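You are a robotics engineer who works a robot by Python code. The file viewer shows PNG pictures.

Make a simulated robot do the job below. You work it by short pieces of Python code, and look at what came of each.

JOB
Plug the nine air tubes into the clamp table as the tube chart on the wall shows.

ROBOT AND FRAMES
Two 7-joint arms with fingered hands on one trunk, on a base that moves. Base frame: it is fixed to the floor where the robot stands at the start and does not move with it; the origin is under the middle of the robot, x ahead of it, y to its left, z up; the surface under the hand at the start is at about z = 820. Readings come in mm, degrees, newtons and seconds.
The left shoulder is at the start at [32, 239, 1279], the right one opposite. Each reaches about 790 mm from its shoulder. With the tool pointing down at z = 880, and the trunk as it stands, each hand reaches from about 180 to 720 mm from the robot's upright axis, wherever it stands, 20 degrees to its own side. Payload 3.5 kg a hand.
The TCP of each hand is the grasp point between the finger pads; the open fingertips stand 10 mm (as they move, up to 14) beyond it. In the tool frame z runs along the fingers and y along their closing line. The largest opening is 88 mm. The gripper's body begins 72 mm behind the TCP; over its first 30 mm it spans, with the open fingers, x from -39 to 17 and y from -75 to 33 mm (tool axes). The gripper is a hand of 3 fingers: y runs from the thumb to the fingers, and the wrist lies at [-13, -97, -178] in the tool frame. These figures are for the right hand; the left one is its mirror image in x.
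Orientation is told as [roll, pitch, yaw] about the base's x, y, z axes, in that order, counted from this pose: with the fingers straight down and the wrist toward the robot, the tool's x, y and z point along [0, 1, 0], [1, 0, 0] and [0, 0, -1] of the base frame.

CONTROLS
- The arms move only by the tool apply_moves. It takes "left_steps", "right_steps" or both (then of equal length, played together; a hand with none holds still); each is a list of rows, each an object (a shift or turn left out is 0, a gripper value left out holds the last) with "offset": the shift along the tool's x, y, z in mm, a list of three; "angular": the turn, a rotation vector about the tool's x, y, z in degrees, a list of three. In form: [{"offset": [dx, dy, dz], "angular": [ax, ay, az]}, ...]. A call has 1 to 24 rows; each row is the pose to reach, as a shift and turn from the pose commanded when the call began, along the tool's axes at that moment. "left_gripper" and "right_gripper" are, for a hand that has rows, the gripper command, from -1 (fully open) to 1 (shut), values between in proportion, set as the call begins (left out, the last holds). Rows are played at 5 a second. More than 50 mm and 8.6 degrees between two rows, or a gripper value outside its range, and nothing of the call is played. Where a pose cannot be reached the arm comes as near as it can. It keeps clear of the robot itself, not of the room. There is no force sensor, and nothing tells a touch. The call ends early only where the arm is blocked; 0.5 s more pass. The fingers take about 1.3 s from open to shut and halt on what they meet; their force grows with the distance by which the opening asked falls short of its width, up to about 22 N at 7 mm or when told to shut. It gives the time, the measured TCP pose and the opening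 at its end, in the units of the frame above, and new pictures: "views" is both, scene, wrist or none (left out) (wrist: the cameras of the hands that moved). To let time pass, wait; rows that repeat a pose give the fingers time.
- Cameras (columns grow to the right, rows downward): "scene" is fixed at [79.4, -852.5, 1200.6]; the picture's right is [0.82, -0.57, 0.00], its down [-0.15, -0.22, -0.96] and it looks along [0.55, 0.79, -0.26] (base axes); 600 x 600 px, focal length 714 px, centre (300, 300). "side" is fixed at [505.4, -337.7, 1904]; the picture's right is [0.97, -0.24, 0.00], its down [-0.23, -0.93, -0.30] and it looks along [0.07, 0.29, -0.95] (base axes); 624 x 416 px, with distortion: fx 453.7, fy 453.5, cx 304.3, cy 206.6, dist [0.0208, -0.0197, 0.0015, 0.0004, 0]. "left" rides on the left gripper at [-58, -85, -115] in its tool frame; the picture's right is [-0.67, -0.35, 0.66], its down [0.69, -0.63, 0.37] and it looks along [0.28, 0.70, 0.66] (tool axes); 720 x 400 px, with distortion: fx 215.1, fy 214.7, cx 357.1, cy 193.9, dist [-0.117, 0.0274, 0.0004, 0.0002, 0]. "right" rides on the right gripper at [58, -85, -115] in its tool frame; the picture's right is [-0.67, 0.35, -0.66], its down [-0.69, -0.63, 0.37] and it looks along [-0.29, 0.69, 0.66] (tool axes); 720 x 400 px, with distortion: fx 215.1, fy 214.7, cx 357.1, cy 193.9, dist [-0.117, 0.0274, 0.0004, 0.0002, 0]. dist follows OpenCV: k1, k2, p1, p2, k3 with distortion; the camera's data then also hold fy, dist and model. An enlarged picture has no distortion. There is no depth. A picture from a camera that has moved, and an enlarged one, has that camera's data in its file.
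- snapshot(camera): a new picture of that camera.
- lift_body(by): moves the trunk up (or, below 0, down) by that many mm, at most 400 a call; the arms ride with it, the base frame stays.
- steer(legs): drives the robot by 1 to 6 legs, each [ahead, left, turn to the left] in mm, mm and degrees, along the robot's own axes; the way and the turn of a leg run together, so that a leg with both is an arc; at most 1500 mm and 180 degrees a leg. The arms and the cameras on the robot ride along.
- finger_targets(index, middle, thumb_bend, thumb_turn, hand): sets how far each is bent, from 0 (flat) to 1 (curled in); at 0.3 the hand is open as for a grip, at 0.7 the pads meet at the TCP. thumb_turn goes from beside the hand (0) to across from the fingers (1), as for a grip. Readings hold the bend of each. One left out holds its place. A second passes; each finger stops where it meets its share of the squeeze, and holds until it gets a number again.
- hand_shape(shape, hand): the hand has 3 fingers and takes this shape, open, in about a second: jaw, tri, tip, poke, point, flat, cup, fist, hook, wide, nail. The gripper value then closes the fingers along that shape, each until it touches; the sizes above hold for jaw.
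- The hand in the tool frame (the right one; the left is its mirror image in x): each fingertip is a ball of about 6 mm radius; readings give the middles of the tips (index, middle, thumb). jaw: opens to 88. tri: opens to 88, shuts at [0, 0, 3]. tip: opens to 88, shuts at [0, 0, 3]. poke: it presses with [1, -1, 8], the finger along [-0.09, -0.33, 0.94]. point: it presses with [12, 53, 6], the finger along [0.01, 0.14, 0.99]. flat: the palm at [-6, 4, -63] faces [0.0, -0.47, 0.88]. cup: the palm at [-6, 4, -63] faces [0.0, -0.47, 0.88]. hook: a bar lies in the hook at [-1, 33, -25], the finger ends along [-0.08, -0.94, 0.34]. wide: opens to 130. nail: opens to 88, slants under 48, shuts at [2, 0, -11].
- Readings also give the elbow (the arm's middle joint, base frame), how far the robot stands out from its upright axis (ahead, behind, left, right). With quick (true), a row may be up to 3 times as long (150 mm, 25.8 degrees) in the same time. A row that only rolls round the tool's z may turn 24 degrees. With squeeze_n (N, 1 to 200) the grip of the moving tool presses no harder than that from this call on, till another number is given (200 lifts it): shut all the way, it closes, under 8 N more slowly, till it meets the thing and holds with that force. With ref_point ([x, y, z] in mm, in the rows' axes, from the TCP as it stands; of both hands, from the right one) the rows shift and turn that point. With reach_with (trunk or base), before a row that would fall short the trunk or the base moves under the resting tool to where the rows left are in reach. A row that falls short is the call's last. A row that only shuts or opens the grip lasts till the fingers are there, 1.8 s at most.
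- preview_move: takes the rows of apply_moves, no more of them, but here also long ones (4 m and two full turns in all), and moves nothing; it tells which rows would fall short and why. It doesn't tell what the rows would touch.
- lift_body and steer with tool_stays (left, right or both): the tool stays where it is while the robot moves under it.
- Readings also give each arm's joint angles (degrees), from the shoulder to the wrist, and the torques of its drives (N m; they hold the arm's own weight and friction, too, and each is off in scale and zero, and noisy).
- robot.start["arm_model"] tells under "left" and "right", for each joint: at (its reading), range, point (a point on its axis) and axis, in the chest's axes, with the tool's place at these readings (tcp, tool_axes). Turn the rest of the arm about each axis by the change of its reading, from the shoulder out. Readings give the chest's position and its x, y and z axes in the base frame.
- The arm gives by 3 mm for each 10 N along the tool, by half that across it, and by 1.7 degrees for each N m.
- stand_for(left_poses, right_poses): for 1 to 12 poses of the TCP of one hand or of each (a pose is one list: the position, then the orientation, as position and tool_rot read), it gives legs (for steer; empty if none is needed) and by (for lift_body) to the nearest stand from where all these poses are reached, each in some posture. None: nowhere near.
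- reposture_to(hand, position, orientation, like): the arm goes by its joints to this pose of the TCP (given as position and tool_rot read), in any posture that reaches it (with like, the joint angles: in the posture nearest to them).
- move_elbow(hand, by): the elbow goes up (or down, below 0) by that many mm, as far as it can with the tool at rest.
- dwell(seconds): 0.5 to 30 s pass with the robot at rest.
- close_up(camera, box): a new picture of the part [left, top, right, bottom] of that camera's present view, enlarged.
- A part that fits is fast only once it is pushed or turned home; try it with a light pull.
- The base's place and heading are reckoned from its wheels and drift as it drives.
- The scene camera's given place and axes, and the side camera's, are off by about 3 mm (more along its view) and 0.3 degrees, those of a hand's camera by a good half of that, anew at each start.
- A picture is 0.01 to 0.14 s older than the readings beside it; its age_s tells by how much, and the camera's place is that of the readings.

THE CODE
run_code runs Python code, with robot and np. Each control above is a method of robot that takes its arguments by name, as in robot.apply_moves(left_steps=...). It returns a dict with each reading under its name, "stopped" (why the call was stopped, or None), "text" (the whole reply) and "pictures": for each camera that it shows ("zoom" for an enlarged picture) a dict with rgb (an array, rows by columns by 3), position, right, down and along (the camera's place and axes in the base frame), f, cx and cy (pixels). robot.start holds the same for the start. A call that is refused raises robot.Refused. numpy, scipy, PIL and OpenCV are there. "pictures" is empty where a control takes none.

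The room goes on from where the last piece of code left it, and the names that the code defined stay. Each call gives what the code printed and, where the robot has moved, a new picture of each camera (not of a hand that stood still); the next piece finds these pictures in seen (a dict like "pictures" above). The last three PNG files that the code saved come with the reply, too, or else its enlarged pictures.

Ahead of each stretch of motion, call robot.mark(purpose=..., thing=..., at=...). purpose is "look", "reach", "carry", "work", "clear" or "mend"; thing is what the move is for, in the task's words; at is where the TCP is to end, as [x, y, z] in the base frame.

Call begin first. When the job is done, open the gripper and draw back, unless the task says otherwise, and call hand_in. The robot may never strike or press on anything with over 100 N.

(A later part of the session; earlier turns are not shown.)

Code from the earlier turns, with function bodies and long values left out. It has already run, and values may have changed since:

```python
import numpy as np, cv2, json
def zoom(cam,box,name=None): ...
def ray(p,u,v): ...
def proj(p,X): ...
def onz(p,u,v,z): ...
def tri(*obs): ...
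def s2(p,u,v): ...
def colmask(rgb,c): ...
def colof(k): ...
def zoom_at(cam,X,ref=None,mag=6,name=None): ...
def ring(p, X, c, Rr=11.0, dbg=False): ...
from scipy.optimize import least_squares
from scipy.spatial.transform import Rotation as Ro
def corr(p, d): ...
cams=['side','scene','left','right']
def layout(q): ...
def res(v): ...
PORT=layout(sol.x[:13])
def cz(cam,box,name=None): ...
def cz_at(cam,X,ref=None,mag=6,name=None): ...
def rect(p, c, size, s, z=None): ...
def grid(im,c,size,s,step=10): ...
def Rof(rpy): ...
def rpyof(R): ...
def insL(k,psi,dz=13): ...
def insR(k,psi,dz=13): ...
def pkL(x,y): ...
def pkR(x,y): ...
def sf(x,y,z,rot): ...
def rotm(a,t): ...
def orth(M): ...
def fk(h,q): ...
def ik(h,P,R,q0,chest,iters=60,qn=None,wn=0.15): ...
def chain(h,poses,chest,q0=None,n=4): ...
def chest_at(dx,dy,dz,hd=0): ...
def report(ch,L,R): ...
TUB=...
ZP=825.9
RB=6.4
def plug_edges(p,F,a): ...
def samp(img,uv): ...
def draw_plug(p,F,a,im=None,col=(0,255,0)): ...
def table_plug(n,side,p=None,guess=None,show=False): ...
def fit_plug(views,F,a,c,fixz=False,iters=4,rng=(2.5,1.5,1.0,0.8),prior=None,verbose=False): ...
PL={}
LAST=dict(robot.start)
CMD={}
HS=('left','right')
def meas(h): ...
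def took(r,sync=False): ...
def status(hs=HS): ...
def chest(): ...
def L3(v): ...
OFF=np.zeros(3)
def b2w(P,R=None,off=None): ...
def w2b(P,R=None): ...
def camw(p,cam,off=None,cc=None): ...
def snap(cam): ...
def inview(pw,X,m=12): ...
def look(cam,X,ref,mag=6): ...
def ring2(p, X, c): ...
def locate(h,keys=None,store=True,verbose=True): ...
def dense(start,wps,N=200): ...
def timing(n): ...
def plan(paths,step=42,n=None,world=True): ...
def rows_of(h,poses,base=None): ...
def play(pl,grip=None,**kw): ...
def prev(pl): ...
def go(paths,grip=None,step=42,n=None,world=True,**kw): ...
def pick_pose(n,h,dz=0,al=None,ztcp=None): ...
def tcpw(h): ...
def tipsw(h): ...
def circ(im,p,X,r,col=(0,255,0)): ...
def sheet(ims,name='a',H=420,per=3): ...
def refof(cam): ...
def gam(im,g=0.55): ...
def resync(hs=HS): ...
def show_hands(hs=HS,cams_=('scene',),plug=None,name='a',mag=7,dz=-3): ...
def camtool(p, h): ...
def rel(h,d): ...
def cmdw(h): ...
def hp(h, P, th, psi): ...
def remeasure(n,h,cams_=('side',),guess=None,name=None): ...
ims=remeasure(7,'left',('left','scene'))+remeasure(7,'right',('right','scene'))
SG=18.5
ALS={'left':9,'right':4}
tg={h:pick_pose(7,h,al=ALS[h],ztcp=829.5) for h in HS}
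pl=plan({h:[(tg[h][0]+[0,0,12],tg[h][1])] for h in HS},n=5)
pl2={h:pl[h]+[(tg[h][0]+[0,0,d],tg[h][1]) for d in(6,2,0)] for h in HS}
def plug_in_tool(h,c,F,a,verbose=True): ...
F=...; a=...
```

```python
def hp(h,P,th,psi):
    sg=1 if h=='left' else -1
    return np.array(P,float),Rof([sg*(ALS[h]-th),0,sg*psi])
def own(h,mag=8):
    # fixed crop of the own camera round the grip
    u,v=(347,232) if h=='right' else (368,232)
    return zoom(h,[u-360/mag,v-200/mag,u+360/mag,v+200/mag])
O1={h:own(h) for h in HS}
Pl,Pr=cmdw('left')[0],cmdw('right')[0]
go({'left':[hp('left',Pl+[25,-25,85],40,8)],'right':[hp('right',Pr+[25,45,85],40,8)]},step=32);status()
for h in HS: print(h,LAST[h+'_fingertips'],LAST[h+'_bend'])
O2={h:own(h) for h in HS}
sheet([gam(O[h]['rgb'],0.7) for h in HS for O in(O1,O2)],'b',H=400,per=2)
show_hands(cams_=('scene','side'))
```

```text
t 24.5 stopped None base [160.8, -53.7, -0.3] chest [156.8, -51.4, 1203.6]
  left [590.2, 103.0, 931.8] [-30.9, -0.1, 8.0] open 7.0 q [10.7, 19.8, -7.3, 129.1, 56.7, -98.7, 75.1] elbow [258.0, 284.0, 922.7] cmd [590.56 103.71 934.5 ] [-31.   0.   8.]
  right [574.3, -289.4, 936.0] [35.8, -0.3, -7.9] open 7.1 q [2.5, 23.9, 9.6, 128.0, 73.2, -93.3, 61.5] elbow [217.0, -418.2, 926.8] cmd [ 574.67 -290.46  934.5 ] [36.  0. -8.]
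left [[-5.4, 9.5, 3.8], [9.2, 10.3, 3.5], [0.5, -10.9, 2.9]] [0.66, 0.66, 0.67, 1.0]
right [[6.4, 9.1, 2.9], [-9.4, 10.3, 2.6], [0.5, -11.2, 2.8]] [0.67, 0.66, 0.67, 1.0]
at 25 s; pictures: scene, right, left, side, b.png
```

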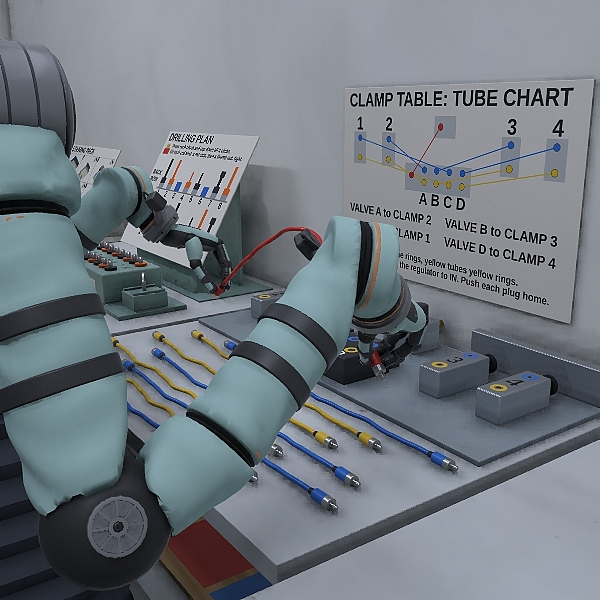

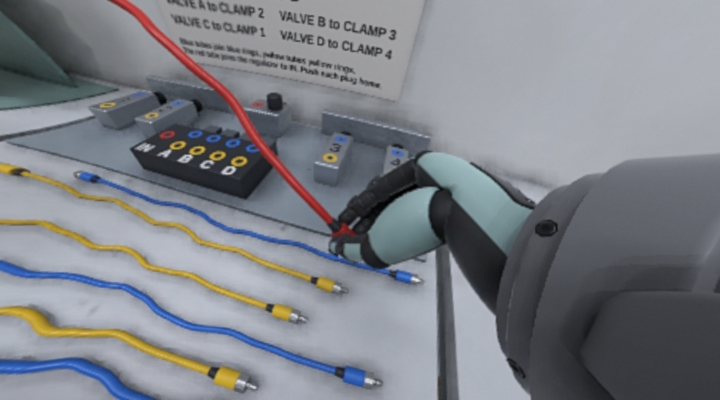

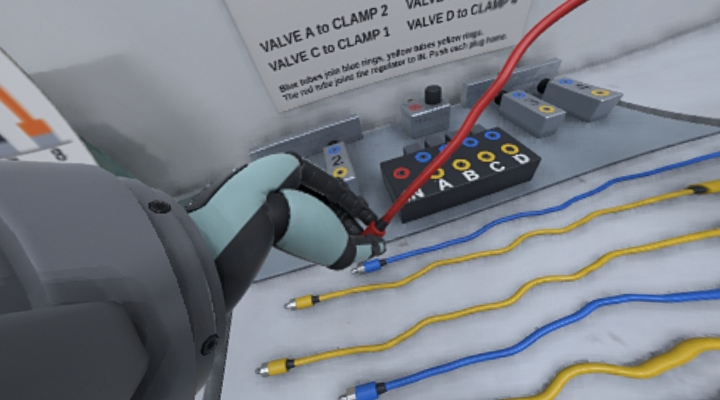

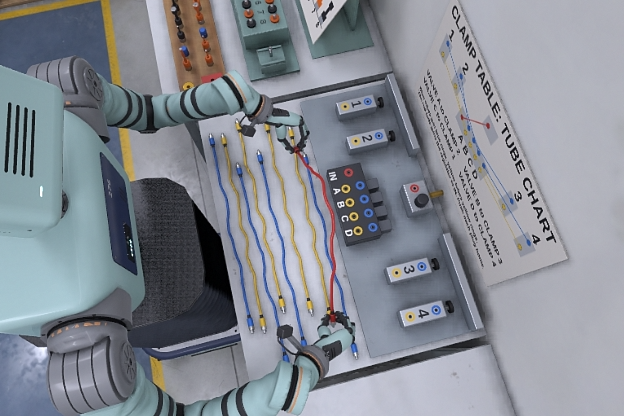

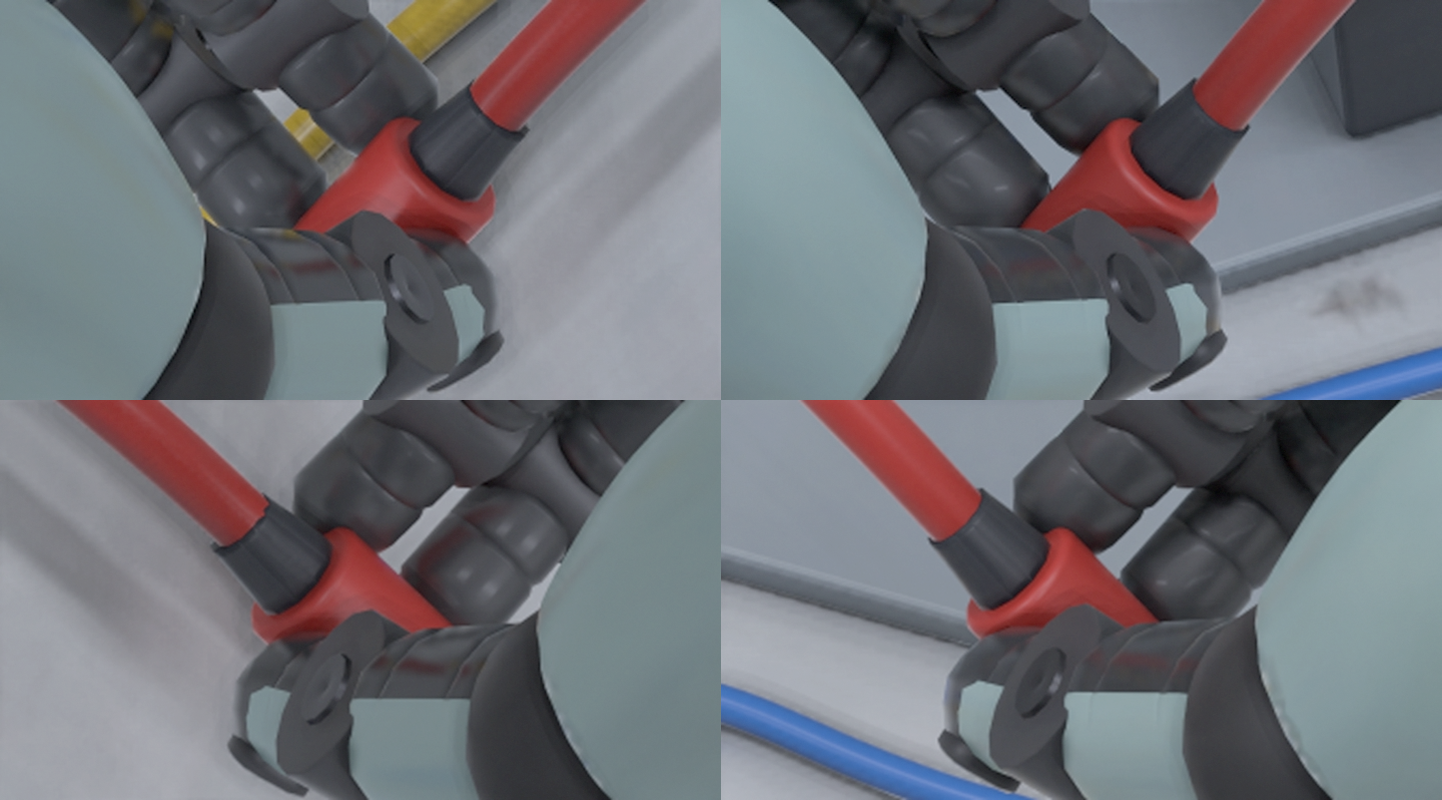

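```python
OCC=[]
def finger_caps(h):
    P,R=tcpw(h);T=np.array(LAST[h+'_fingertips']);caps=[]
    for i,t in enumerate(T):
        if i==2: j=t-19*np.array([0,.57,.82]);k=j-30*np.array([0,.25,.97]);r0,r1=6.3,8.8
        else: j=t-15*np.array([0,-.64,.77]);k=j-40*np.array([0,-.3,.95]);r0,r1=5.6,7.5
        caps+=[(P+R@t,P+R@j,r0),(P+R@j,P+R@k,r1)]
    return caps
def hidden(C,X,caps,mg=0.3):
    d=C-X;d/=np.linalg.norm(d);S=X+d*np.arange(1.5,70,1.5)[:,None]
    for A,B,r in caps:
        t=np.clip((S-A)@(B-A)/((B-A)@(B-A)),0,1)
        if (np.linalg.norm(S-A-t[:,None]*(B-A),axis=1)<r+mg).any(): return True
    return False
def plug_edges(p,F,a,behind=None):
    C=np.array(p['position']);out=[]
    Q=F+a*17;v=C-Q;ax=v@a;v=v-a*ax;d=np.linalg.norm(v);v/=d;w=np.cross(a,v);c=RB/d;sn=np.sqrt(1-c*c)
    if behind is None: behind=ax>9
    for s in np.linspace(9.5,24.5,10):
        for sg in(1,-1):
            n=v*c+w*sn*sg;out.append((F+a*s+n*RB,n,a))
    def arc(s,r,nf,angs):
        for t in np.radians(angs):
            e=v*np.cos(t)+w*np.sin(t);out.append((F+a*s+r*e,nf(e),np.cross(a,e)))
    arc(8,RB,lambda e:-a,np.linspace(-60,60,9))
    if behind:
        arc(26,4.3,lambda e:a*0.5-e,np.linspace(-60,60,7));arc(34,3.0,lambda e:-a,np.linspace(-50,50,5))
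    else:
        arc(26,6.2,lambda e:a,np.linspace(-60,60,7));arc(34,3.3,lambda e:-a,np.linspace(-40,40,5))
    for sg in(1,-1):
        for s in(35.5,37): n=w*sg;out.append((F+a*s+n*2.9,n,a))
    return out
def fit_plug(views,F,a,c,fixz=False,iters=5,rng=(2.5,1.5,1.0,0.8,0.7),prior=None,verbose=False,caps=None,info=None):
    F=np.array(F,float);a=np.array(a,float)
    ms=[cv2.GaussianBlur(colmask(p['rgb'],c),(0,0),1.0) for p in views]
    for it in range(iters):
        meas_=[];bh=[(p['position']-F-a*26)@a>0 for p in views]
        for vi,(p,m) in enumerate(zip(views,ms)):
            E=plug_edges(p,F,a,bh[vi]);pxmm=p['f']/np.linalg.norm(F-p['position']);inner=np.percentile(samp(m,proj(p,[F+a*s for s in np.linspace(10,42,33)])),80)
            for i,(X,n,tg3) in enumerate(E):
                if caps and hidden(p['position'],X,caps): continue
                uv=proj(p,X);tg=proj(p,X+0.1*tg3)-uv
                tg/=np.linalg.norm(tg);nn=np.array([-tg[1],tg[0]])
                if nn@(proj(p,X+0.1*n)-uv)<0: nn=-nn
                ts=np.linspace(-1,1,61)*rng[min(it,len(rng)-1)]*pxmm*1.3
                pr=samp(m,uv+ts[:,None]*nn);g=-np.gradient(pr);j=np.argmax(g[2:-2])+2
                hi=pr[:j].max();lo=pr[j:].min()
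                if hi<0.55*inner or hi-lo<0.45*inner or inner<0.06: continue
                wgt=np.clip(g-0.4*g[j],0,None)*(np.abs(np.arange(61)-j)<10);t0=(wgt*ts).sum()/wgt.sum()
                meas_.append((vi,i,uv+t0*nn,nn,pxmm))
        u=np.cross(a,[0.01,0.02,1] if abs(a[2])<0.9 else [1,0,0]);u/=np.linalg.norm(u);w=np.cross(a,u)
        def upd(d):
            a2=a+u*d[3]/20+w*d[4]/20;a2/=np.linalg.norm(a2);return F+a*17+d[:3]-a2*17,a2
        def rs(d):
            F2,a2=upd(d);Es=[proj(p,[e[0] for e in plug_edges(p,F2,a2,bh[vi])]) for vi,p in enumerate(views)]
            r=[((Es[vi][i]-uv)@nn)/pm/0.15 for vi,i,uv,nn,pm in meas_]
            if fixz: r+=[(F2[2]-ZP)*100,a2[2]*2000]
            if prior: r+=list(prior(F2,a2))
            return np.array(r+list(d*0.05))
        so=least_squares(rs,np.zeros(5),loss='cauchy' if it>1 else 'soft_l1',f_scale=1.5);F,a=upd(so.x)
    if verbose: print('   n',[sum(1 for m_ in meas_ if m_[0]==vi) for vi in range(len(views))],'med res mm',[round(float(np.median([abs(so.fun[k]) for k,m_ in enumerate(meas_) if m_[0]==vi] or [0]))*0.15,2) for vi in range(len(views))])
    if info is not None: info['meas']=meas_
    return F,a
def pnp(h,obs,verbose=True):
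    # true tool pose from ring observations (prior: the reading); returns rigid correction (Rc,tc) about the TCP, world
    P,R=tcpw(h);ps=[camw(raw,h) for k,raw,uv in obs]
    def app(p,d):
        Rc=Ro.from_rotvec(np.radians(d[3:])).as_matrix();q=dict(p);q['position']=P+d[:3]+Rc@(p['position']-P)
        for k in('right','down','along'): q[k]=Rc@p[k]
        return q
    def rs(d):
        r=[]
        for (k,raw,uv),p in zip(obs,ps): r+=list((proj(app(p,d),PORT[k])-uv)/(0.4+0.08*p['f']/np.linalg.norm(PORT[k]-p['position'])))
        return np.r_[r,d[:3]/1.5,d[3:]/0.2]
    so=least_squares(rs,np.zeros(6),loss='soft_l1');d=so.x
    if verbose: print('  pnp',h,len(obs),[o[0] for o in obs],'d',d,'rms',round(float(np.sqrt(np.mean(so.fun[:-6]**2))),2) if obs else None)
    Rc=Ro.from_rotvec(np.radians(d[3:])).as_matrix()
    return (P+d[:3],Rc@R),(lambda p:app(p,d))
GRASP={}
def nominal_grasp(h):
    sx=1 if h=='right' else -1;al=np.radians(ALS[h]);a=np.array([sx*np.cos(al),0,-np.sin(al)])
    return np.array([0,-0.5,6.5])-a*SG,a
TRUE={}
def measure(h,c,cams_=('scene','side','other'),name='a',guess=None,show=True):
    o='left' if h=='right' else 'right'
    (P,R),fix=pnp(h,locate(h,verbose=False));TRUE[h]=(P,R)
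    Ft,at=guess or GRASP.get(h) or nominal_grasp(h);F,a=P+R@Ft,R@at
    views=[fix(look(h,F+a*24,refof(h),6)[1])];names=[h]
    for cam in cams_:
        if cam=='other':
            ref=refof(o)
            if not inview(ref,F+a*12): continue
            _,fo=pnp(o,locate(o,verbose=False));views.append(fo(look(o,F+a*12,ref,6)[1]));names.append(o)
        else: views.append(look(cam,F+a*12,refof(cam),6)[1]);names.append(cam)
    Pm,Rm=tcpw(h);caps=[(P+R@Rm.T@(A-Pm),P+R@Rm.T@(B-Pm),r) for A,B,r in finger_caps(h)]
    def prior(F2,a2):
        Q=R.T@(F2+a2*18-P);b=R.T@a2
        return [(Q[1]+0.5)/1.0,(Q[2]-6.5)/2.5,b[1]/0.1,(b[2]-at[2])/0.12]
    inf={};F,a=fit_plug(views,F,a,c,prior=prior,verbose=True,caps=caps,info=inf)
    GRASP[h]=(R.T@(F-P),R.T@a);Ft,at=GRASP[h]
    print(' ',h,names,'F',F,'a',a,'tip',F-10*a,'| tool F',Ft,'alpha %.1f side %.1f'%(np.degrees(np.arcsin(-at[2])),np.degrees(np.arcsin(at[1]))),'mid',Ft+at*18)
    ims=[]
    for vi,p in enumerate(views):
        pm=p['f']/np.linalg.norm(F-p['position']);u,v=proj(p,F+a*10);s=33*pm;k=250/s
        M=np.array([[k,0,250-k*u],[0,k,250-k*v]]);q=dict(p);q['rgb']=cv2.warpAffine(gam(p['rgb'],0.7),M+[[0,0,0.5*k-0.5],[0,0,0.5*k-0.5]],(500,500),flags=cv2.INTER_CUBIC)
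        q['f']=p['f']*k;q['cx']=p['cx']*k+M[0,2];q['cy']=p['cy']*k+M[1,2];q.pop('fy',None)
        im=draw_plug(q,F,a)
        for m_ in inf['meas']:
            if m_[0]==vi: cv2.circle(im,tuple(int(x) for x in M@np.r_[m_[2],1]),1,(255,0,255),-1)
        cv2.putText(im,names[vi],(5,15),0,0.5,(255,255,255),1);ims.append(im)
    if show: sheet(ims,name,H=500,per=len(ims) if len(ims)<4 else 2)
    return F,a,views
_=measure('left','r',('scene','side'),'a');_=measure('right','r',('scene','side'),'b')
```

```text
pnp left 14 ['Ab', 'By', 'Cy', 'Cb', 'Dy', 'Db', 'IN', 'R', '2y', '2b', '3y', '3b', '4y', '4b'] d [-1.02 -0.59 -0.06  0.02  0.03 -0.15] rms 0.39
   n [23, 34, 26] med res mm [0.11, 0.21, 0.29]
  left ['left', 'scene', 'side'] F [591.54 112.34 915.9 ] a [ 0.06 -0.74  0.67] tip [590.91 119.77 909.24] | tool F [15.54  2.74  9.17] alpha 10.9 side -2.2 mid [-2.12  2.05  5.76]
  pnp right 17 ['Ay', 'Ab', 'By', 'Bb', 'Cy', 'Cb', 'Dy', 'Db', 'IN', 'R', '1y', '1b', '2y', '2b', '3y', '3b', '4b'] d [-0.74 -1.45  0.39  0.01 -0.22  0.  ] rms 0.29
   n [23, 21, 28] med res mm [0.1, 0.08, 0.18]
  right ['right', 'scene', 'side'] F [ 573.7  -300.88  918.37] a [0.09 0.75 0.65] tip [ 572.83 -308.39  911.83] | tool F [-19.49   0.7    8.17] alpha 5.0 side -0.6 mid [-1.56  0.51  6.59]
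at 25 s; pictures: a.png, b.png
```

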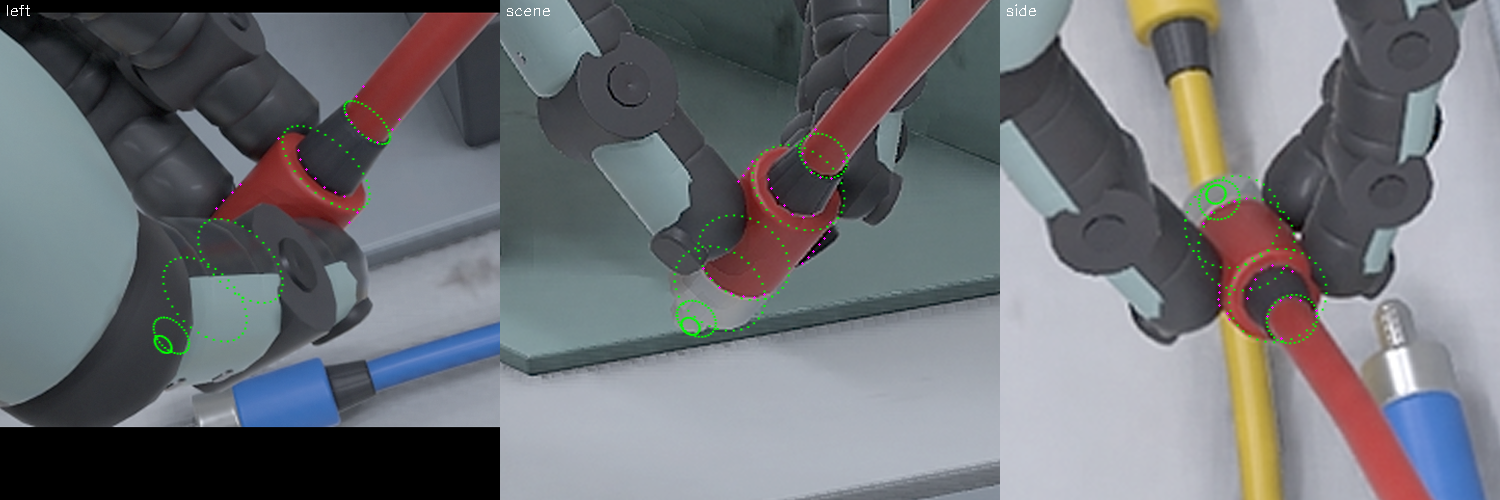

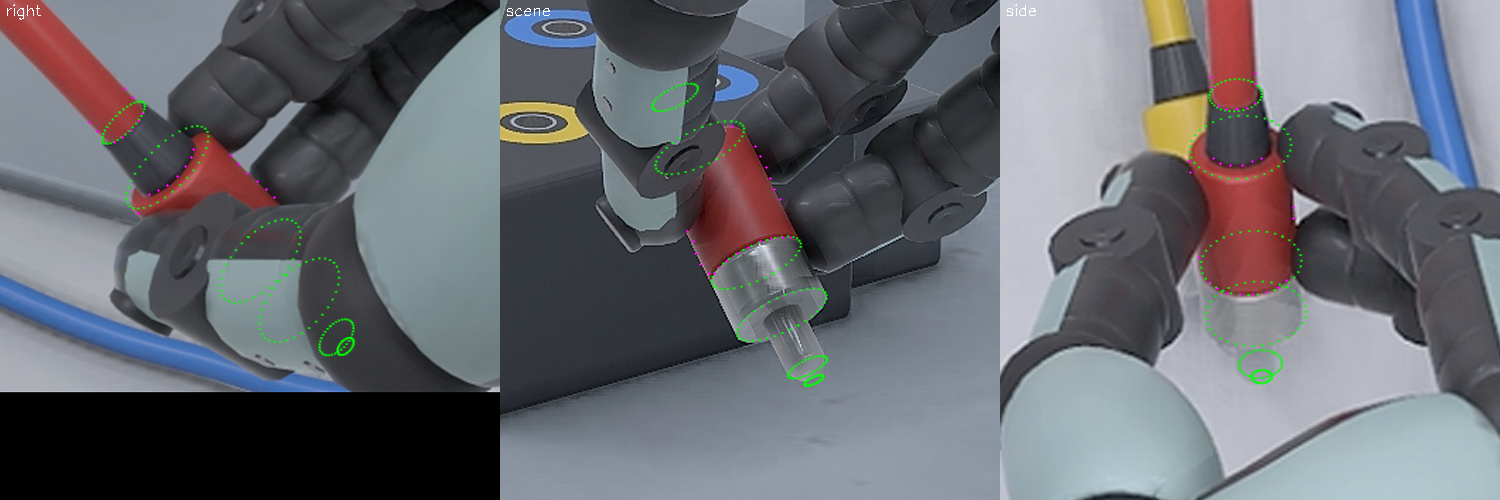

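```python
def colmask(rgb,c):
    a=rgb.astype(np.float32);R,G,B=a[...,0],a[...,1],a[...,2];s=(R+G+B)*0.35+200
    if c=='y': return ((R+G)/2-B)/s
    if c=='b': return (B-R)/s
    if c=='r': return (R-(G+B)/2)/s
PIN=9.3
def pose_for(h,Fw,psi,tilt=None):
    Ft,at=GRASP[h];sg=1 if h=='left' else -1
    R=Rof([sg*(ALS[h]-90),0,sg*psi]);v=R@at;up=np.array([0,0,1.]) if tilt is None else tilt
    ax=np.cross(v,up);s=np.linalg.norm(ax)
    if s>1e-9: R=rotm(ax,np.arcsin(s))@R
    return np.array(Fw,float)-R@Ft,R
def hover(h,k,psi,gap=8): return pose_for(h,PORT[k]+[0,0,PIN+gap],psi)
_=measure('left','r',('scene','side'),'a');_=measure('right','r',('scene','side'),'b')
OFF[:]=[0,0,0]
resync()
Ph,Rh=hover('left','R',38,8)
paths={'left':[hp('left',[720,50,965],70,25),(Ph+[-8,6,28],Rh),(Ph,Rh)],'right':[hp('right',[610,-215,950],70,25),hp('right',[635,-160,945],90,45)]}
pl=plan(paths,step=34);r=prev(pl);print(Ph,rpyof(Rh))
```

```text
pnp left 14 ['Ab', 'By', 'Cy', 'Cb', 'Dy', 'Db', 'IN', 'R', '2y', '2b', '3y', '3b', '4y', '4b'] d [-1.01 -0.58 -0.05  0.02  0.03 -0.15] rms 0.38
   n [24, 36, 26] med res mm [0.05, 0.08, 0.12]
  left ['left', 'scene', 'side'] F [590.82 112.52 916.24] a [ 0.08 -0.75  0.66] tip [589.99 120.01 909.66] | tool F [15.6   2.04  8.74] alpha 10.3 side -1.1 mid [-2.1   1.69  5.53]
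  pnp right 17 ['Ay', 'Ab', 'By', 'Bb', 'Cy', 'Cb', 'Dy', 'Db', 'IN', 'R', '1y', '1b', '2y', '2b', '3y', '3b', '4b'] d [-0.72 -1.46  0.4   0.02 -0.22  0.  ] rms 0.3
   n [23, 20, 24] med res mm [0.06, 0.05, 0.11]
  right ['right', 'scene', 'side'] F [ 573.54 -300.99  918.42] a [0.09 0.75 0.65] tip [ 572.65 -308.52  911.9 ] | tool F [-19.56   0.53   8.06] alpha 4.9 side -0.5 mid [-1.63  0.36  6.54]
13 rows; every row is in reach
left fingertips at the last pose, as now bent (base frame): [[853.0, -39.0, 919.0], [850.0, -36.0, 904.0], [835.0, -50.0, 913.0]]
right fingertips at the last pose, as now bent (base frame): [[644.0, -164.0, 949.0], [644.0, -166.0, 935.0], [630.0, -151.0, 945.0]]
[841.85 -40.65 911.78] [-79.73   1.12  38.01]
at 25 s; pictures: scene, side, a.png, b.png
```

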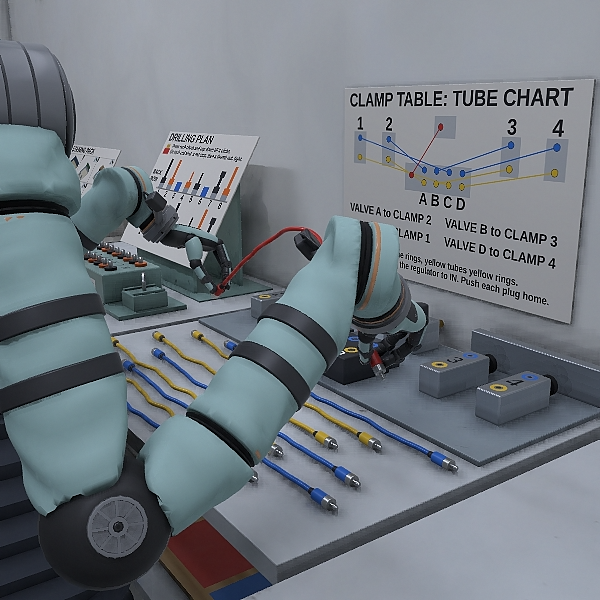

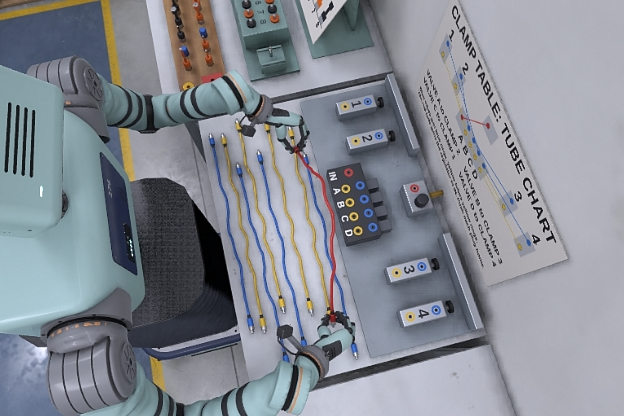

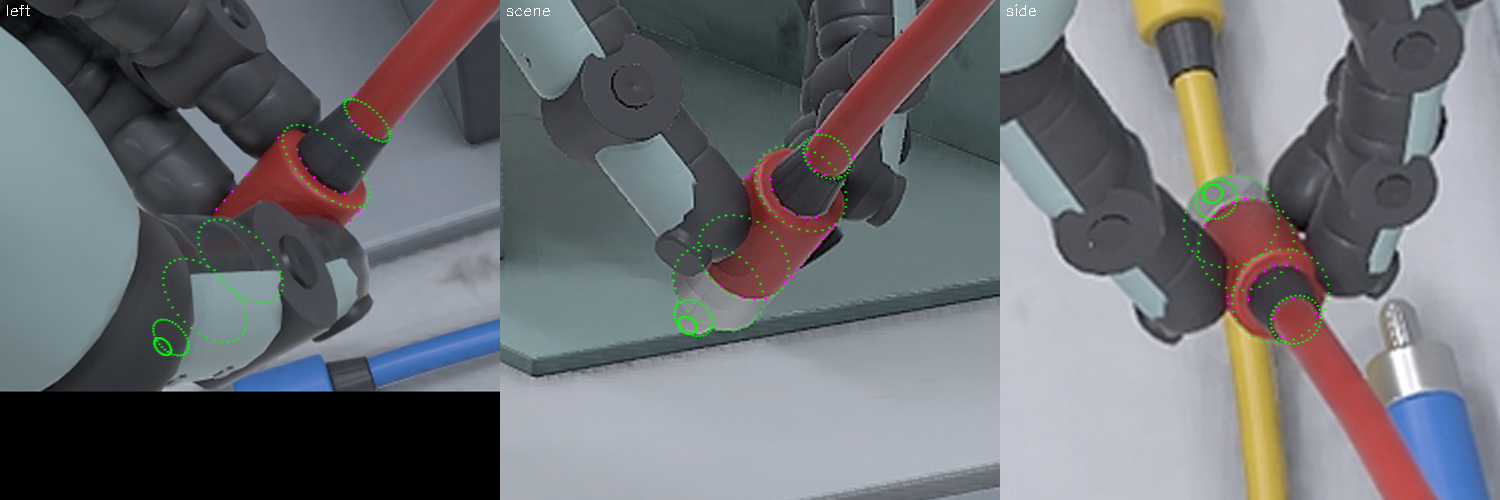

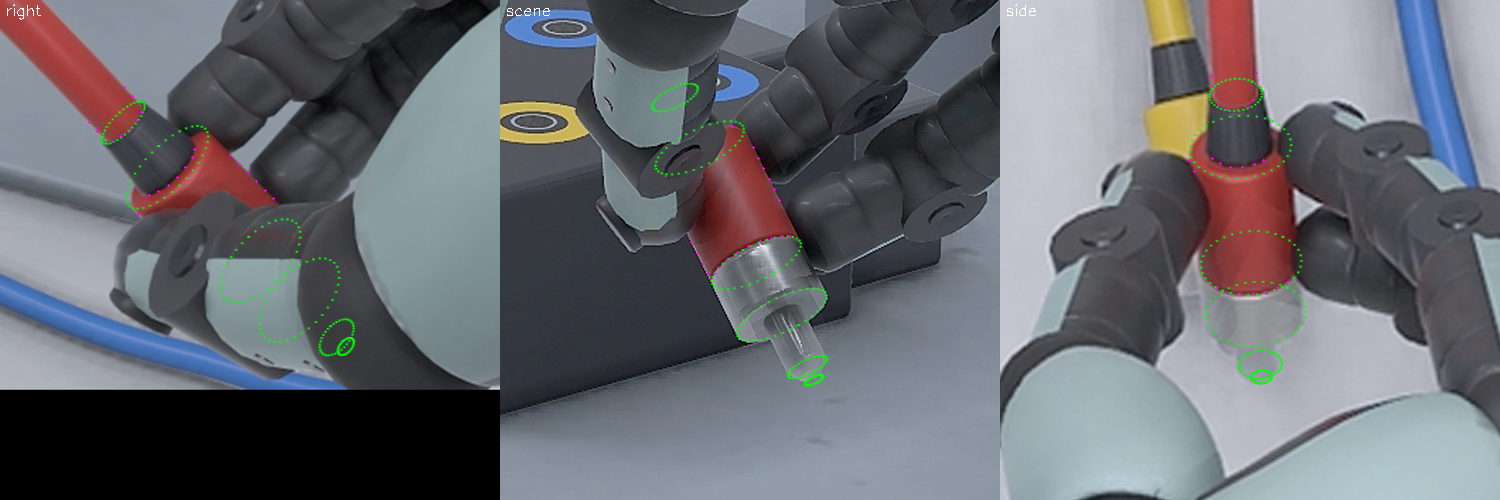

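```python
play(pl);status()
F,a,V=measure('left','r',('scene','side','other'),'a');print('tip-port',F-PIN*a-PORT['R'])
```

```text
t 27.9 stopped None base [160.8, -53.7, -0.3] chest [157.2, -52.2, 1204.7]
  left [842.2, -41.0, 911.8] [-79.5, 1.3, 37.9] open 8.8 q [39.1, -5.3, -6.5, 57.1, -22.4, -11.1, 114.7] elbow [384.7, 136.1, 966.4] cmd [841.85 -40.65 911.78] [-79.73   1.12  38.01]
  right [635.5, -159.4, 943.6] [86.0, 0.1, -45.2] open 7.7 q [-8.6, -8.6, -11.0, 115.2, 6.9, -19.9, 80.5] elbow [156.5, -241.0, 908.9] cmd [ 635. -160.  945.] [ 86.   0. -45.]
  pnp left 1 ['2b'] d [ 1.19 -1.97 -0.54 -0.04 -0.02 -0.03] rms 0.04
  pnp right 10 ['Ay', 'Ab', 'By', 'Bb', 'Cy', 'Cb', 'Dy', 'Db', 'IN', 'R'] d [ 0.17  0.75 -0.51 -0.14 -0.13 -0.13] rms 0.26
   n [26, 36, 35, 36] med res mm [0.46, 0.08, 0.18, 0.12]
  left ['left', 'scene', 'side', 'right'] F [851.34 -50.1  893.53] a [-0.18  0.16  0.97] tip [853.17 -51.69 883.82] | tool F [15.48  2.3  13.55] alpha 24.2 side -4.0 mid [-0.89  1.05  6.18]
tip-port [ 6.27 -7.39  6.97]
at 28 s; pictures: scene, right, left, side, a.png
```

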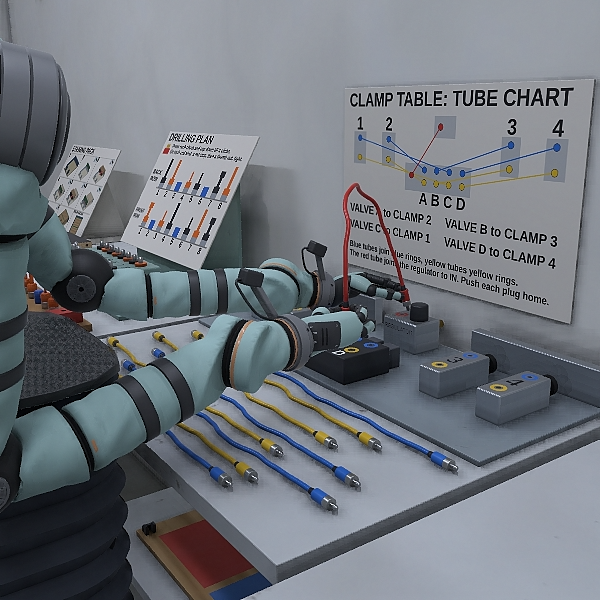

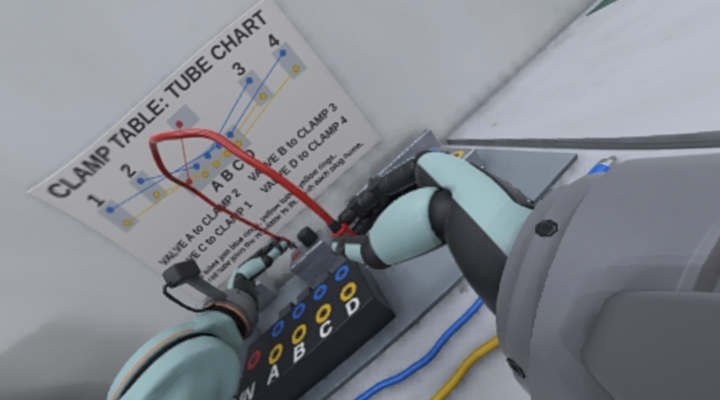

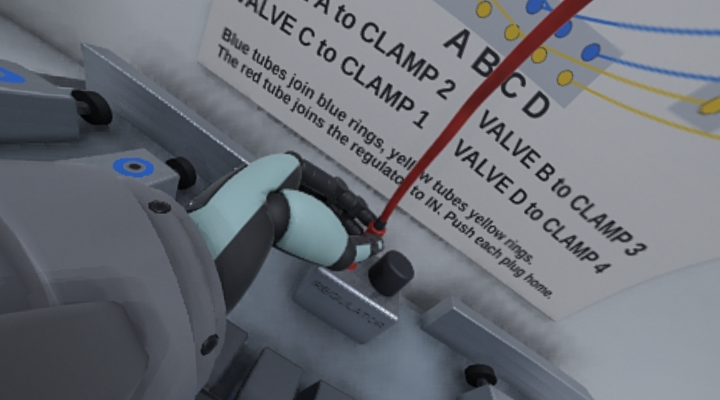

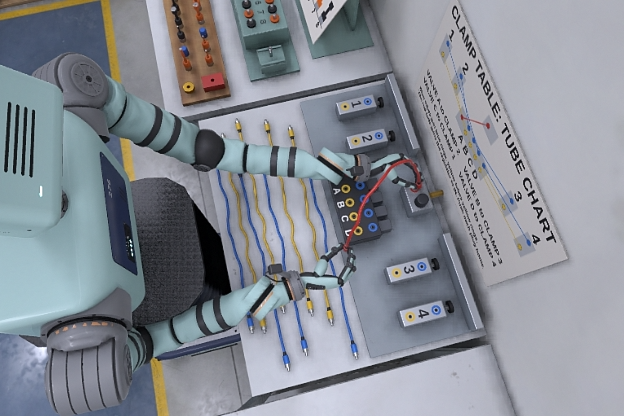

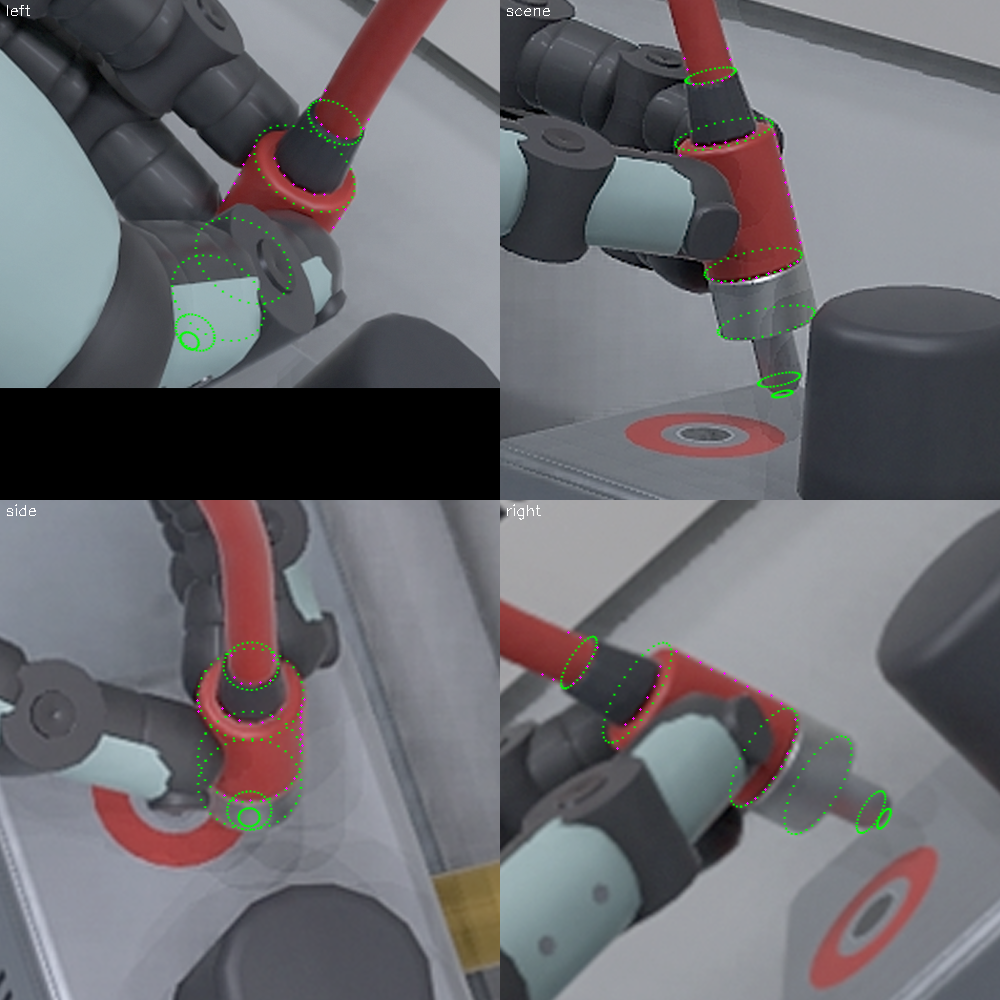

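```python
LT=440.
def rod_int(x,r0,R0_,wg,gj,N=44):
    # x (...,6): force n*L^2/EI, moment m*L/EI at s=0 ; unit length; material frame third axis = tangent
    x=np.atleast_2d(x);B=len(x);r=np.zeros((B,3));Rm=np.repeat(R0_[None],B,0);n=x[:,:3].copy();m=x[:,3:].copy();h=1/N;pts=[r.copy()]
    def om(m,t): mt=(m*t).sum(1,keepdims=True);return m+mt*t*(1/gj-1)
    for i in range(N):
        t=Rm[:,:,2];Rh=Ro.from_rotvec(om(m,t)*h/2).as_matrix()@Rm;th=Rh[:,:,2]
        nh=n+[0,0,wg*h/2];mh=m-np.cross(t,n)*h/2
        Rm=Ro.from_rotvec(om(mh,th)*h).as_matrix()@Rm;r=r+th*h;m=m-np.cross(th,nh)*h;n=n+[0,0,wg*h];pts.append(r.copy())
    return r0+np.stack(pts,1)*LT,Rm,n,m
def rod_solve(x,A,RA,B,RB_,wg,gj):
    for it in range(25):
        X=np.vstack([x,x+1e-4*np.eye(6)]);P,Rm,n,m=rod_int(X,A,RA,wg,gj)
        E=np.hstack([(P[:,-1]-B)/LT,Ro.from_matrix(Rm@RB_.T).as_rotvec()*0.3]);e=E[0]
        if np.linalg.norm(e)<2e-4: break
        J=(E[1:]-e).T/1e-4;dx=-np.linalg.solve(J.T@J+1e-10*np.eye(6),J.T@e);s=max(1,np.linalg.norm(dx[:3])/15,np.linalg.norm(dx[3:])/1.5);x=x+dx/s
    return x,P[0],m[0],np.linalg.norm(e)
def end_frame(h,P,R,gr=None):
    Ft,at=gr or GRASP.get(h) or nominal_grasp(h);a=R@at;y=R[:,1]-a*(R[:,1]@a);y/=np.linalg.norm(y);t=a if h=='left' else -a
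    return P+R@(Ft+at*34),np.stack([y,np.cross(t,y),t],1)
def rod_path(seq,wg=20,gj=0.8,x=None,n=6):
    # seq: list of (leftframe,rightframe); continuation from the first
    out=[];prevf=None
    for fr in seq:
        if prevf is None:
            if x is None:
                t=fr[1][0]-fr[0][0];t/=np.linalg.norm(t);x=np.r_[-25*t+[0,0,-wg/2],np.cross(t,[0,0,-1.])*0.0]
            steps=[fr]
        else:
            steps=[]
            for s in np.linspace(0,1,n+1)[1:]:
                steps.append(tuple((p[0]+(q[0]-p[0])*s,Ro.from_rotvec(Ro.from_matrix(q[1]@p[1].T).as_rotvec()*s).as_matrix()@p[1]) for p,q in zip(prevf,fr)))
        for (A,RA),(B,RB_) in steps: x,P,mB,e=rod_solve(x,A,RA,B,RB_,wg,gj)
        out.append(dict(x=x,P=P,mL=x[3:],mR=-mB,e=e));prevf=fr
    return out
def fr2(l,r): return end_frame('left',*l),end_frame('right',*r)
GN={h:nominal_grasp(h) for h in HS}
seq=[(end_frame('left',*hp('left',[590,103,934],40,8),GN['left']),end_frame('right',*hp('right',[575,-290,934],40,8),GN['right'])),
     (end_frame('left',*hp('left',[720,50,965],70,25),GN['left']),end_frame('right',*hp('right',[610,-215,950],70,25),GN['right'])),
     fr2(TRUE['left'],tcpw('right'))]
VV={c:refof(c) if c in HS else camw(snap(c),c) for c in cams}
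ims={c:VV[c]['rgb'].copy() for c in cams}
for wg,gj,col in((0,0.8,(0,255,0)),(60,0.8,(0,255,255)),(0,3,(255,255,0)),(0,0.1,(255,0,255))):
    o=rod_path(seq,wg,gj);print(wg,gj,[round(q['e'],4) for q in o],'left M tool',TRUE['left'][1].T@o[-1]['mL'],'right',tcpw('right')[1].T@o[-1]['mR'])
    for c in cams:
        for q in proj(VV[c],o[-1]['P']): cv2.circle(ims[c],(int(q[0]*16),int(q[1]*16)),10,col,-1,cv2.LINE_AA,4)
sheet([ims['scene'][150:350,290:490],ims['side'][130:280,310:460],ims['right'][60:330,100:370],ims['left'][0:300,330:630]],'a',H=600,per=2)
print(robot.snapshot(camera='left').get('time_s'))
```

```text
0 0.8 [np.float64(0.0001), np.float64(0.0001), np.float64(0.0)] left M tool [ 1.24 -0.13  0.99] right [-1.53 -1.62  0.22]
Traceback (most recent call last):
  File "code30", line 47, in <module>
    for q in proj(VV[c],o[-1]['P']): cv2.circle(ims[c],(int(q[0]*16),int(q[1]*16)),10,col,-1,cv2.LINE_AA,4)
                                     ~~~~~~~~~~^^^^^^^^^^^^^^^^^^^^^^^^^^^^^^^^^^^^^^^^^^^^^^^^^^^^^^^^^^^^
cv2.error: OpenCV(4.12.0) :-1: error: (-5:Bad argument) in function 'circle'
> Overload resolution failed:
>  - Can't parse 'center'. Sequence item with index 0 has a wrong type
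>  - Can't parse 'center'. Sequence item with index 0 has a wrong type
at 28 s; pictures: none, as the robot has not moved
```

```python
def dots(im,p,X,col,r=10):
    X=np.atleast_2d(X);d=X-p['position'];ok=(d@p['along'])>0.35*np.linalg.norm(d,axis=1)
    for q in np.atleast_2d(proj(p,X))[ok]:
        if np.abs(q).max()<3000: cv2.circle(im,(int(q[0]*16-8),int(q[1]*16-8)),r,col,-1,cv2.LINE_AA,4)
ims={c:VV[c]['rgb'].copy() for c in cams}
for wg,gj,col in((0,0.8,(0,255,0)),(60,0.8,(0,255,255)),(0,3,(255,255,0)),(0,0.1,(255,0,255))):
    o=rod_path(seq,wg,gj);print(wg,gj,[round(float(q['e']),4) for q in o],'left M tool',TRUE['left'][1].T@o[-1]['mL'],'right',tcpw('right')[1].T@o[-1]['mR'])
    for c in cams: dots(ims[c],VV[c],o[-1]['P'],col)
sheet([ims['scene'][150:350,290:490],ims['side'][130:280,310:460],ims['right'][60:330,100:370],ims['left'][0:300,330:630]],'a',H=600,per=2)
print(robot.snapshot(camera='left').get('time_s'))
sheet([gam(own(h)['rgb'],0.7) for h in HS],'b',H=400)
```

```text
0 0.8 [0.0001, 0.0001, 0.0] left M tool [ 1.24 -0.13  0.99] right [-1.53 -1.62  0.22]
60 0.8 [0.0, 0.0, 0.0] left M tool [ 1.3  -3.35  1.08] right [-1.61 -1.36 -2.61]
0 3 [0.0001, 0.0, 0.0001] left M tool [ 4.31 -1.68  3.76] right [-5.31 -1.57  0.76]
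0 0.1 [0.0001, 0.0001, 0.0002] left M tool [-0.   0.4  0.4] right [-0.21 -1.64 -0.02]
None
at 28 s; pictures: a.png, b.png
```

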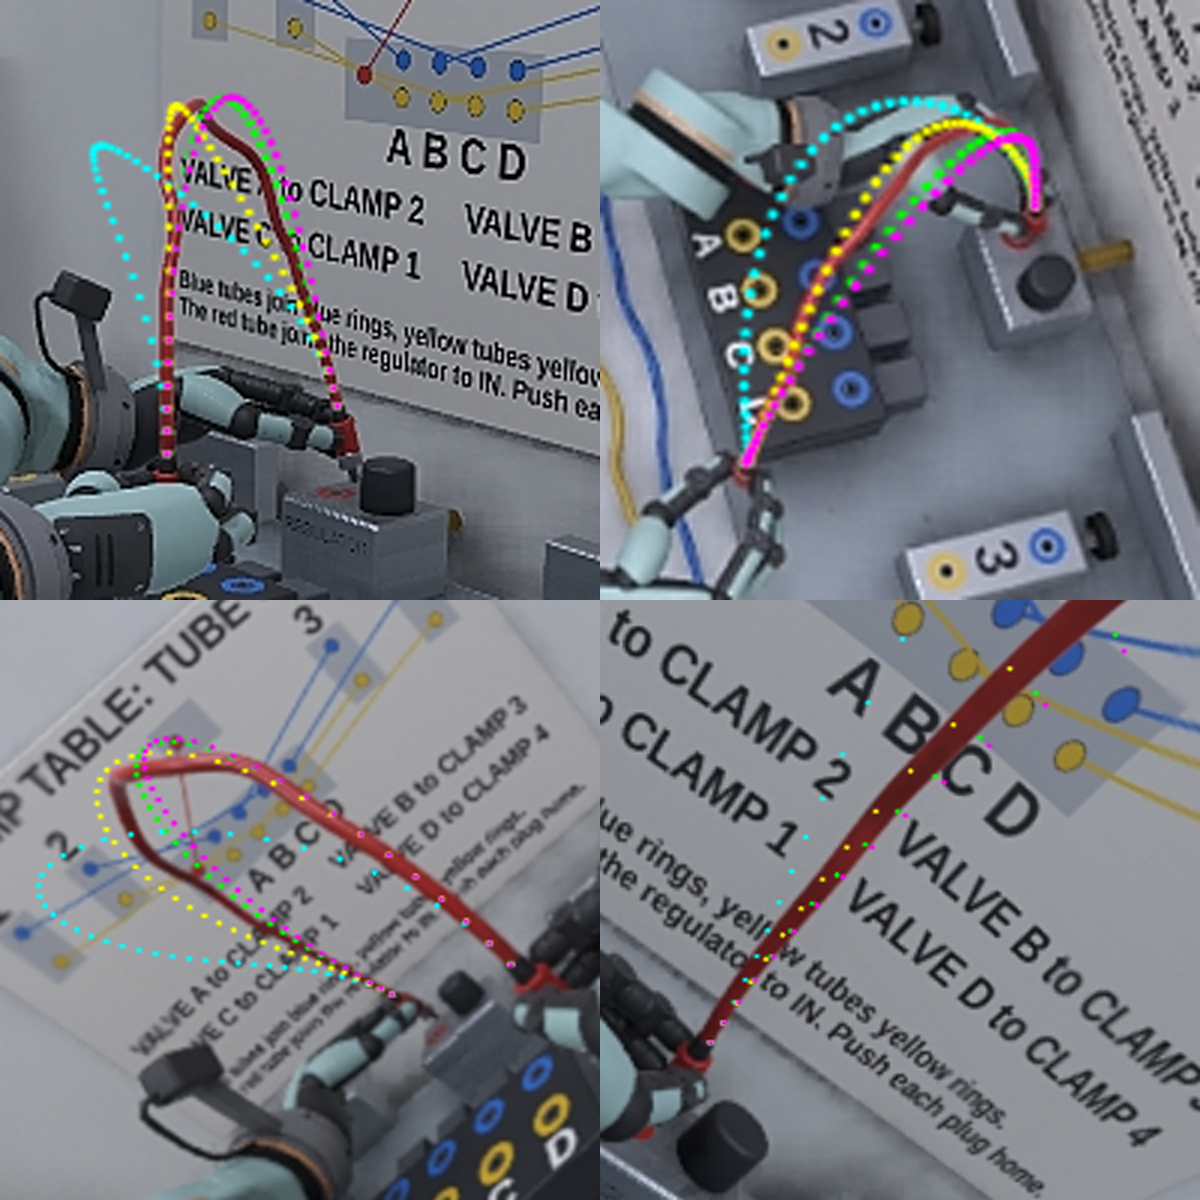

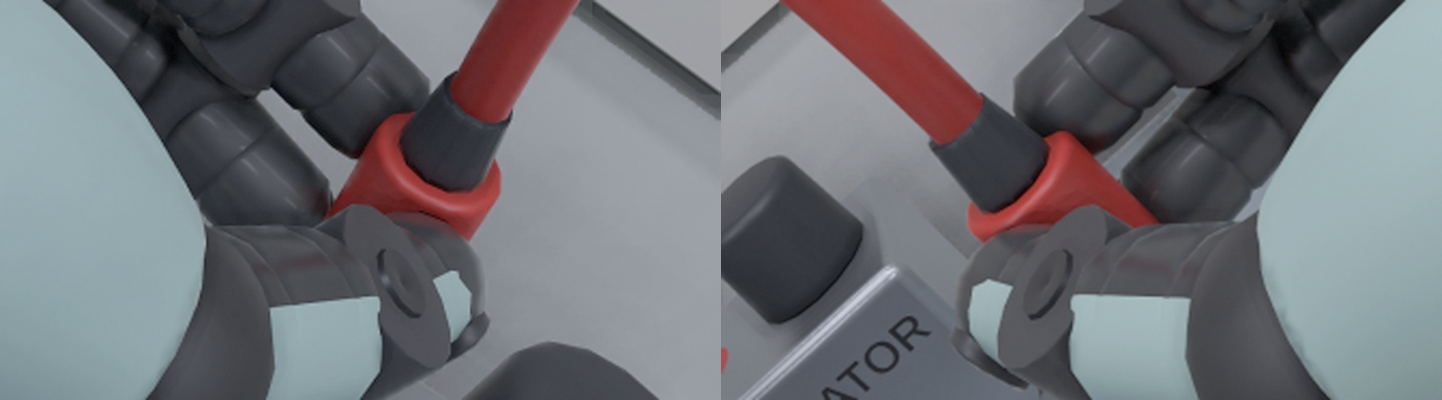

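```python
for h in HS: print(h,LAST[h+'_fingertips'],LAST[h+'_bend'])
WG,GJ=12,0.8
o=rod_path(seq,WG,GJ);XR=o[-1]['x'];FR=seq[-1]
print('now',TRUE['left'][1].T@o[-1]['mL'],tcpw('right')[1].T@o[-1]['mR'])
def moments(l,r,x=None,fr=None):
    o=rod_path([fr or FR,fr2(l,r)],WG,GJ,x=XR if x is None else x,n=5)[-1]
    return l[1].T@o['mL'],r[1].T@o['mR'],o
np.set_printoptions(precision=1)
for psiL in(38,25):
  l=hover('left','R',psiL,3)
  for pr,psiR in(([635,-160,945],45),([660,-200,945],45),([680,-200,945],45),([660,-240,945],45),([700,-230,945],45),([680,-170,945],60),([700,-200,945],65)):
    r_=hp('right',pr,90,psiR);mL,mR,oo=moments(l,r_);print(psiL,pr,psiR,'L',mL,'R',mR,round(oo['e'],4))
print('IN')
for psiL in(38,25):
  l=hover('left','R',psiL,-PIN)
  for psiR in(20,30,45,60,75):
    r_=hover('right','IN',psiR,3);mL,mR,oo=moments(l,r_);print(psiL,psiR,'L',mL,'R',mR,round(oo['e'],4),'top',oo['P'][22],oo['P'].min(0),oo['P'].max(0))
```

```text
left [[-4.4, 10.4, 3.1], [8.9, 8.8, 3.0], [0.3, -9.2, 1.3]] [0.66, 0.68, 0.66, 1.0]
right [[6.4, 9.1, 2.9], [-9.4, 10.3, 2.6], [-0.1, -10.7, 2.8]] [0.67, 0.66, 0.67, 1.0]
now [ 1.28 -0.41  0.92] [-1.53 -1.54  0.04]
38 [635, -160, 945] 45 L [ 1.2 -0.7  1.3] R [-1.6 -1.8  0.8] 0.0
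38 [660, -200, 945] 45 L [ 0.8 -0.4  1.4] R [-1.3 -1.9  0.3] 0.0
38 [680, -200, 945] 45 L [ 1.  -0.5  0.8] R [-1.2 -1.4  0.3] 0.0
38 [660, -240, 945] 45 L [0.2 0.1 2.3] R [-1.2 -3.  -0.1] 0.0
38 [700, -230, 945] 45 L [ 0.6 -0.2  1. ] R [-1.  -1.7 -0. ] 0.0
38 [680, -170, 945] 60 L [ 1.2 -0.7  0.1] R [-1.1 -0.8  0.3] 0.0
38 [700, -200, 945] 65 L [ 0.8 -0.5  0.2] R [-0.8 -0.9 -0.1] 0.0
25 [635, -160, 945] 45 L [ 1.  -0.5  1.4] R [-1.4 -1.8  0.7] 0.0002
25 [660, -200, 945] 45 L [ 0.6 -0.2  1.3] R [-1.1 -1.9  0.3] 0.0
25 [680, -200, 945] 45 L [ 0.8 -0.4  0.8] R [-1.  -1.4  0.3] 0.0
25 [660, -240, 945] 45 L [0.  0.5 2.1] R [-1.  -3.  -0.1] 0.0
25 [700, -230, 945] 45 L [ 0.4 -0.   1. ] R [-0.8 -1.7 -0.1] 0.0
25 [680, -170, 945] 60 L [ 1.  -0.6  0.2] R [-1.  -0.8  0.2] 0.0
25 [700, -200, 945] 65 L [ 0.6 -0.4  0.2] R [-0.6 -0.9 -0.2] 0.0
IN
38 20 L [ 4.1 -0.3 -0.9] R [-3.4  2.3 -0.5] 0.0 top [ 778.7   -2.7 1089.5] [703.6 -44.2 911.5] [ 850.9   37.3 1089.5]
38 30 L [ 4.  -0.2 -0.9] R [-3.2  2.3 -0.2] 0.0 top [ 778.7   -2.7 1089.4] [703.6 -44.2 911.5] [ 850.9   37.3 1089.4]
38 45 L [ 3.7 -0.1 -0.9] R [-3.   2.3  0.3] 0.0 top [ 778.7   -2.9 1089.4] [703.6 -44.2 911.5] [ 850.9   37.3 1089.4]
38 60 L [ 3.5  0.1 -0.9] R [-2.8  2.1  0.7] 0.0 top [ 778.6   -3.  1089.3] [703.6 -44.2 911.5] [ 850.8   37.3 1089.3]
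38 75 L [ 3.3  0.2 -0.9] R [-2.6  1.9  1. ] 0.0 top [ 778.6   -3.1 1089.3] [703.7 -44.2 911.5] [ 850.8   37.3 1089.3]
25 20 L [ 3.9 -0.7 -0.7] R [-3.2  2.2 -0.6] 0.0 top [ 778.7   -2.8 1089.4] [703.6 -44.2 911.5] [ 850.9   37.3 1089.4]
25 30 L [ 3.8 -0.6 -0.8] R [-3.1  2.2 -0.3] 0.0 top [ 778.7   -2.9 1089.4] [703.6 -44.2 911.5] [ 850.9   37.3 1089.4]
25 45 L [ 3.5 -0.5 -0.8] R [-2.9  2.2  0.2] 0.0 top [ 778.6   -3.  1089.3] [703.6 -44.2 911.5] [ 850.8   37.3 1089.3]
25 60 L [ 3.3 -0.3 -0.8] R [-2.6  2.1  0.6] 0.0 top [ 778.6   -3.1 1089.3] [703.7 -44.2 911.5] [ 850.8   37.3 1089.3]
25 75 L [ 3.1 -0.2 -0.8] R [-2.4  1.9  0.9] 0.0 top [ 778.6   -3.2 1089.2] [703.7 -44.2 911.5] [ 850.7   37.3 1089.2]
at 28 s; pictures: none, as the robot has not moved
```

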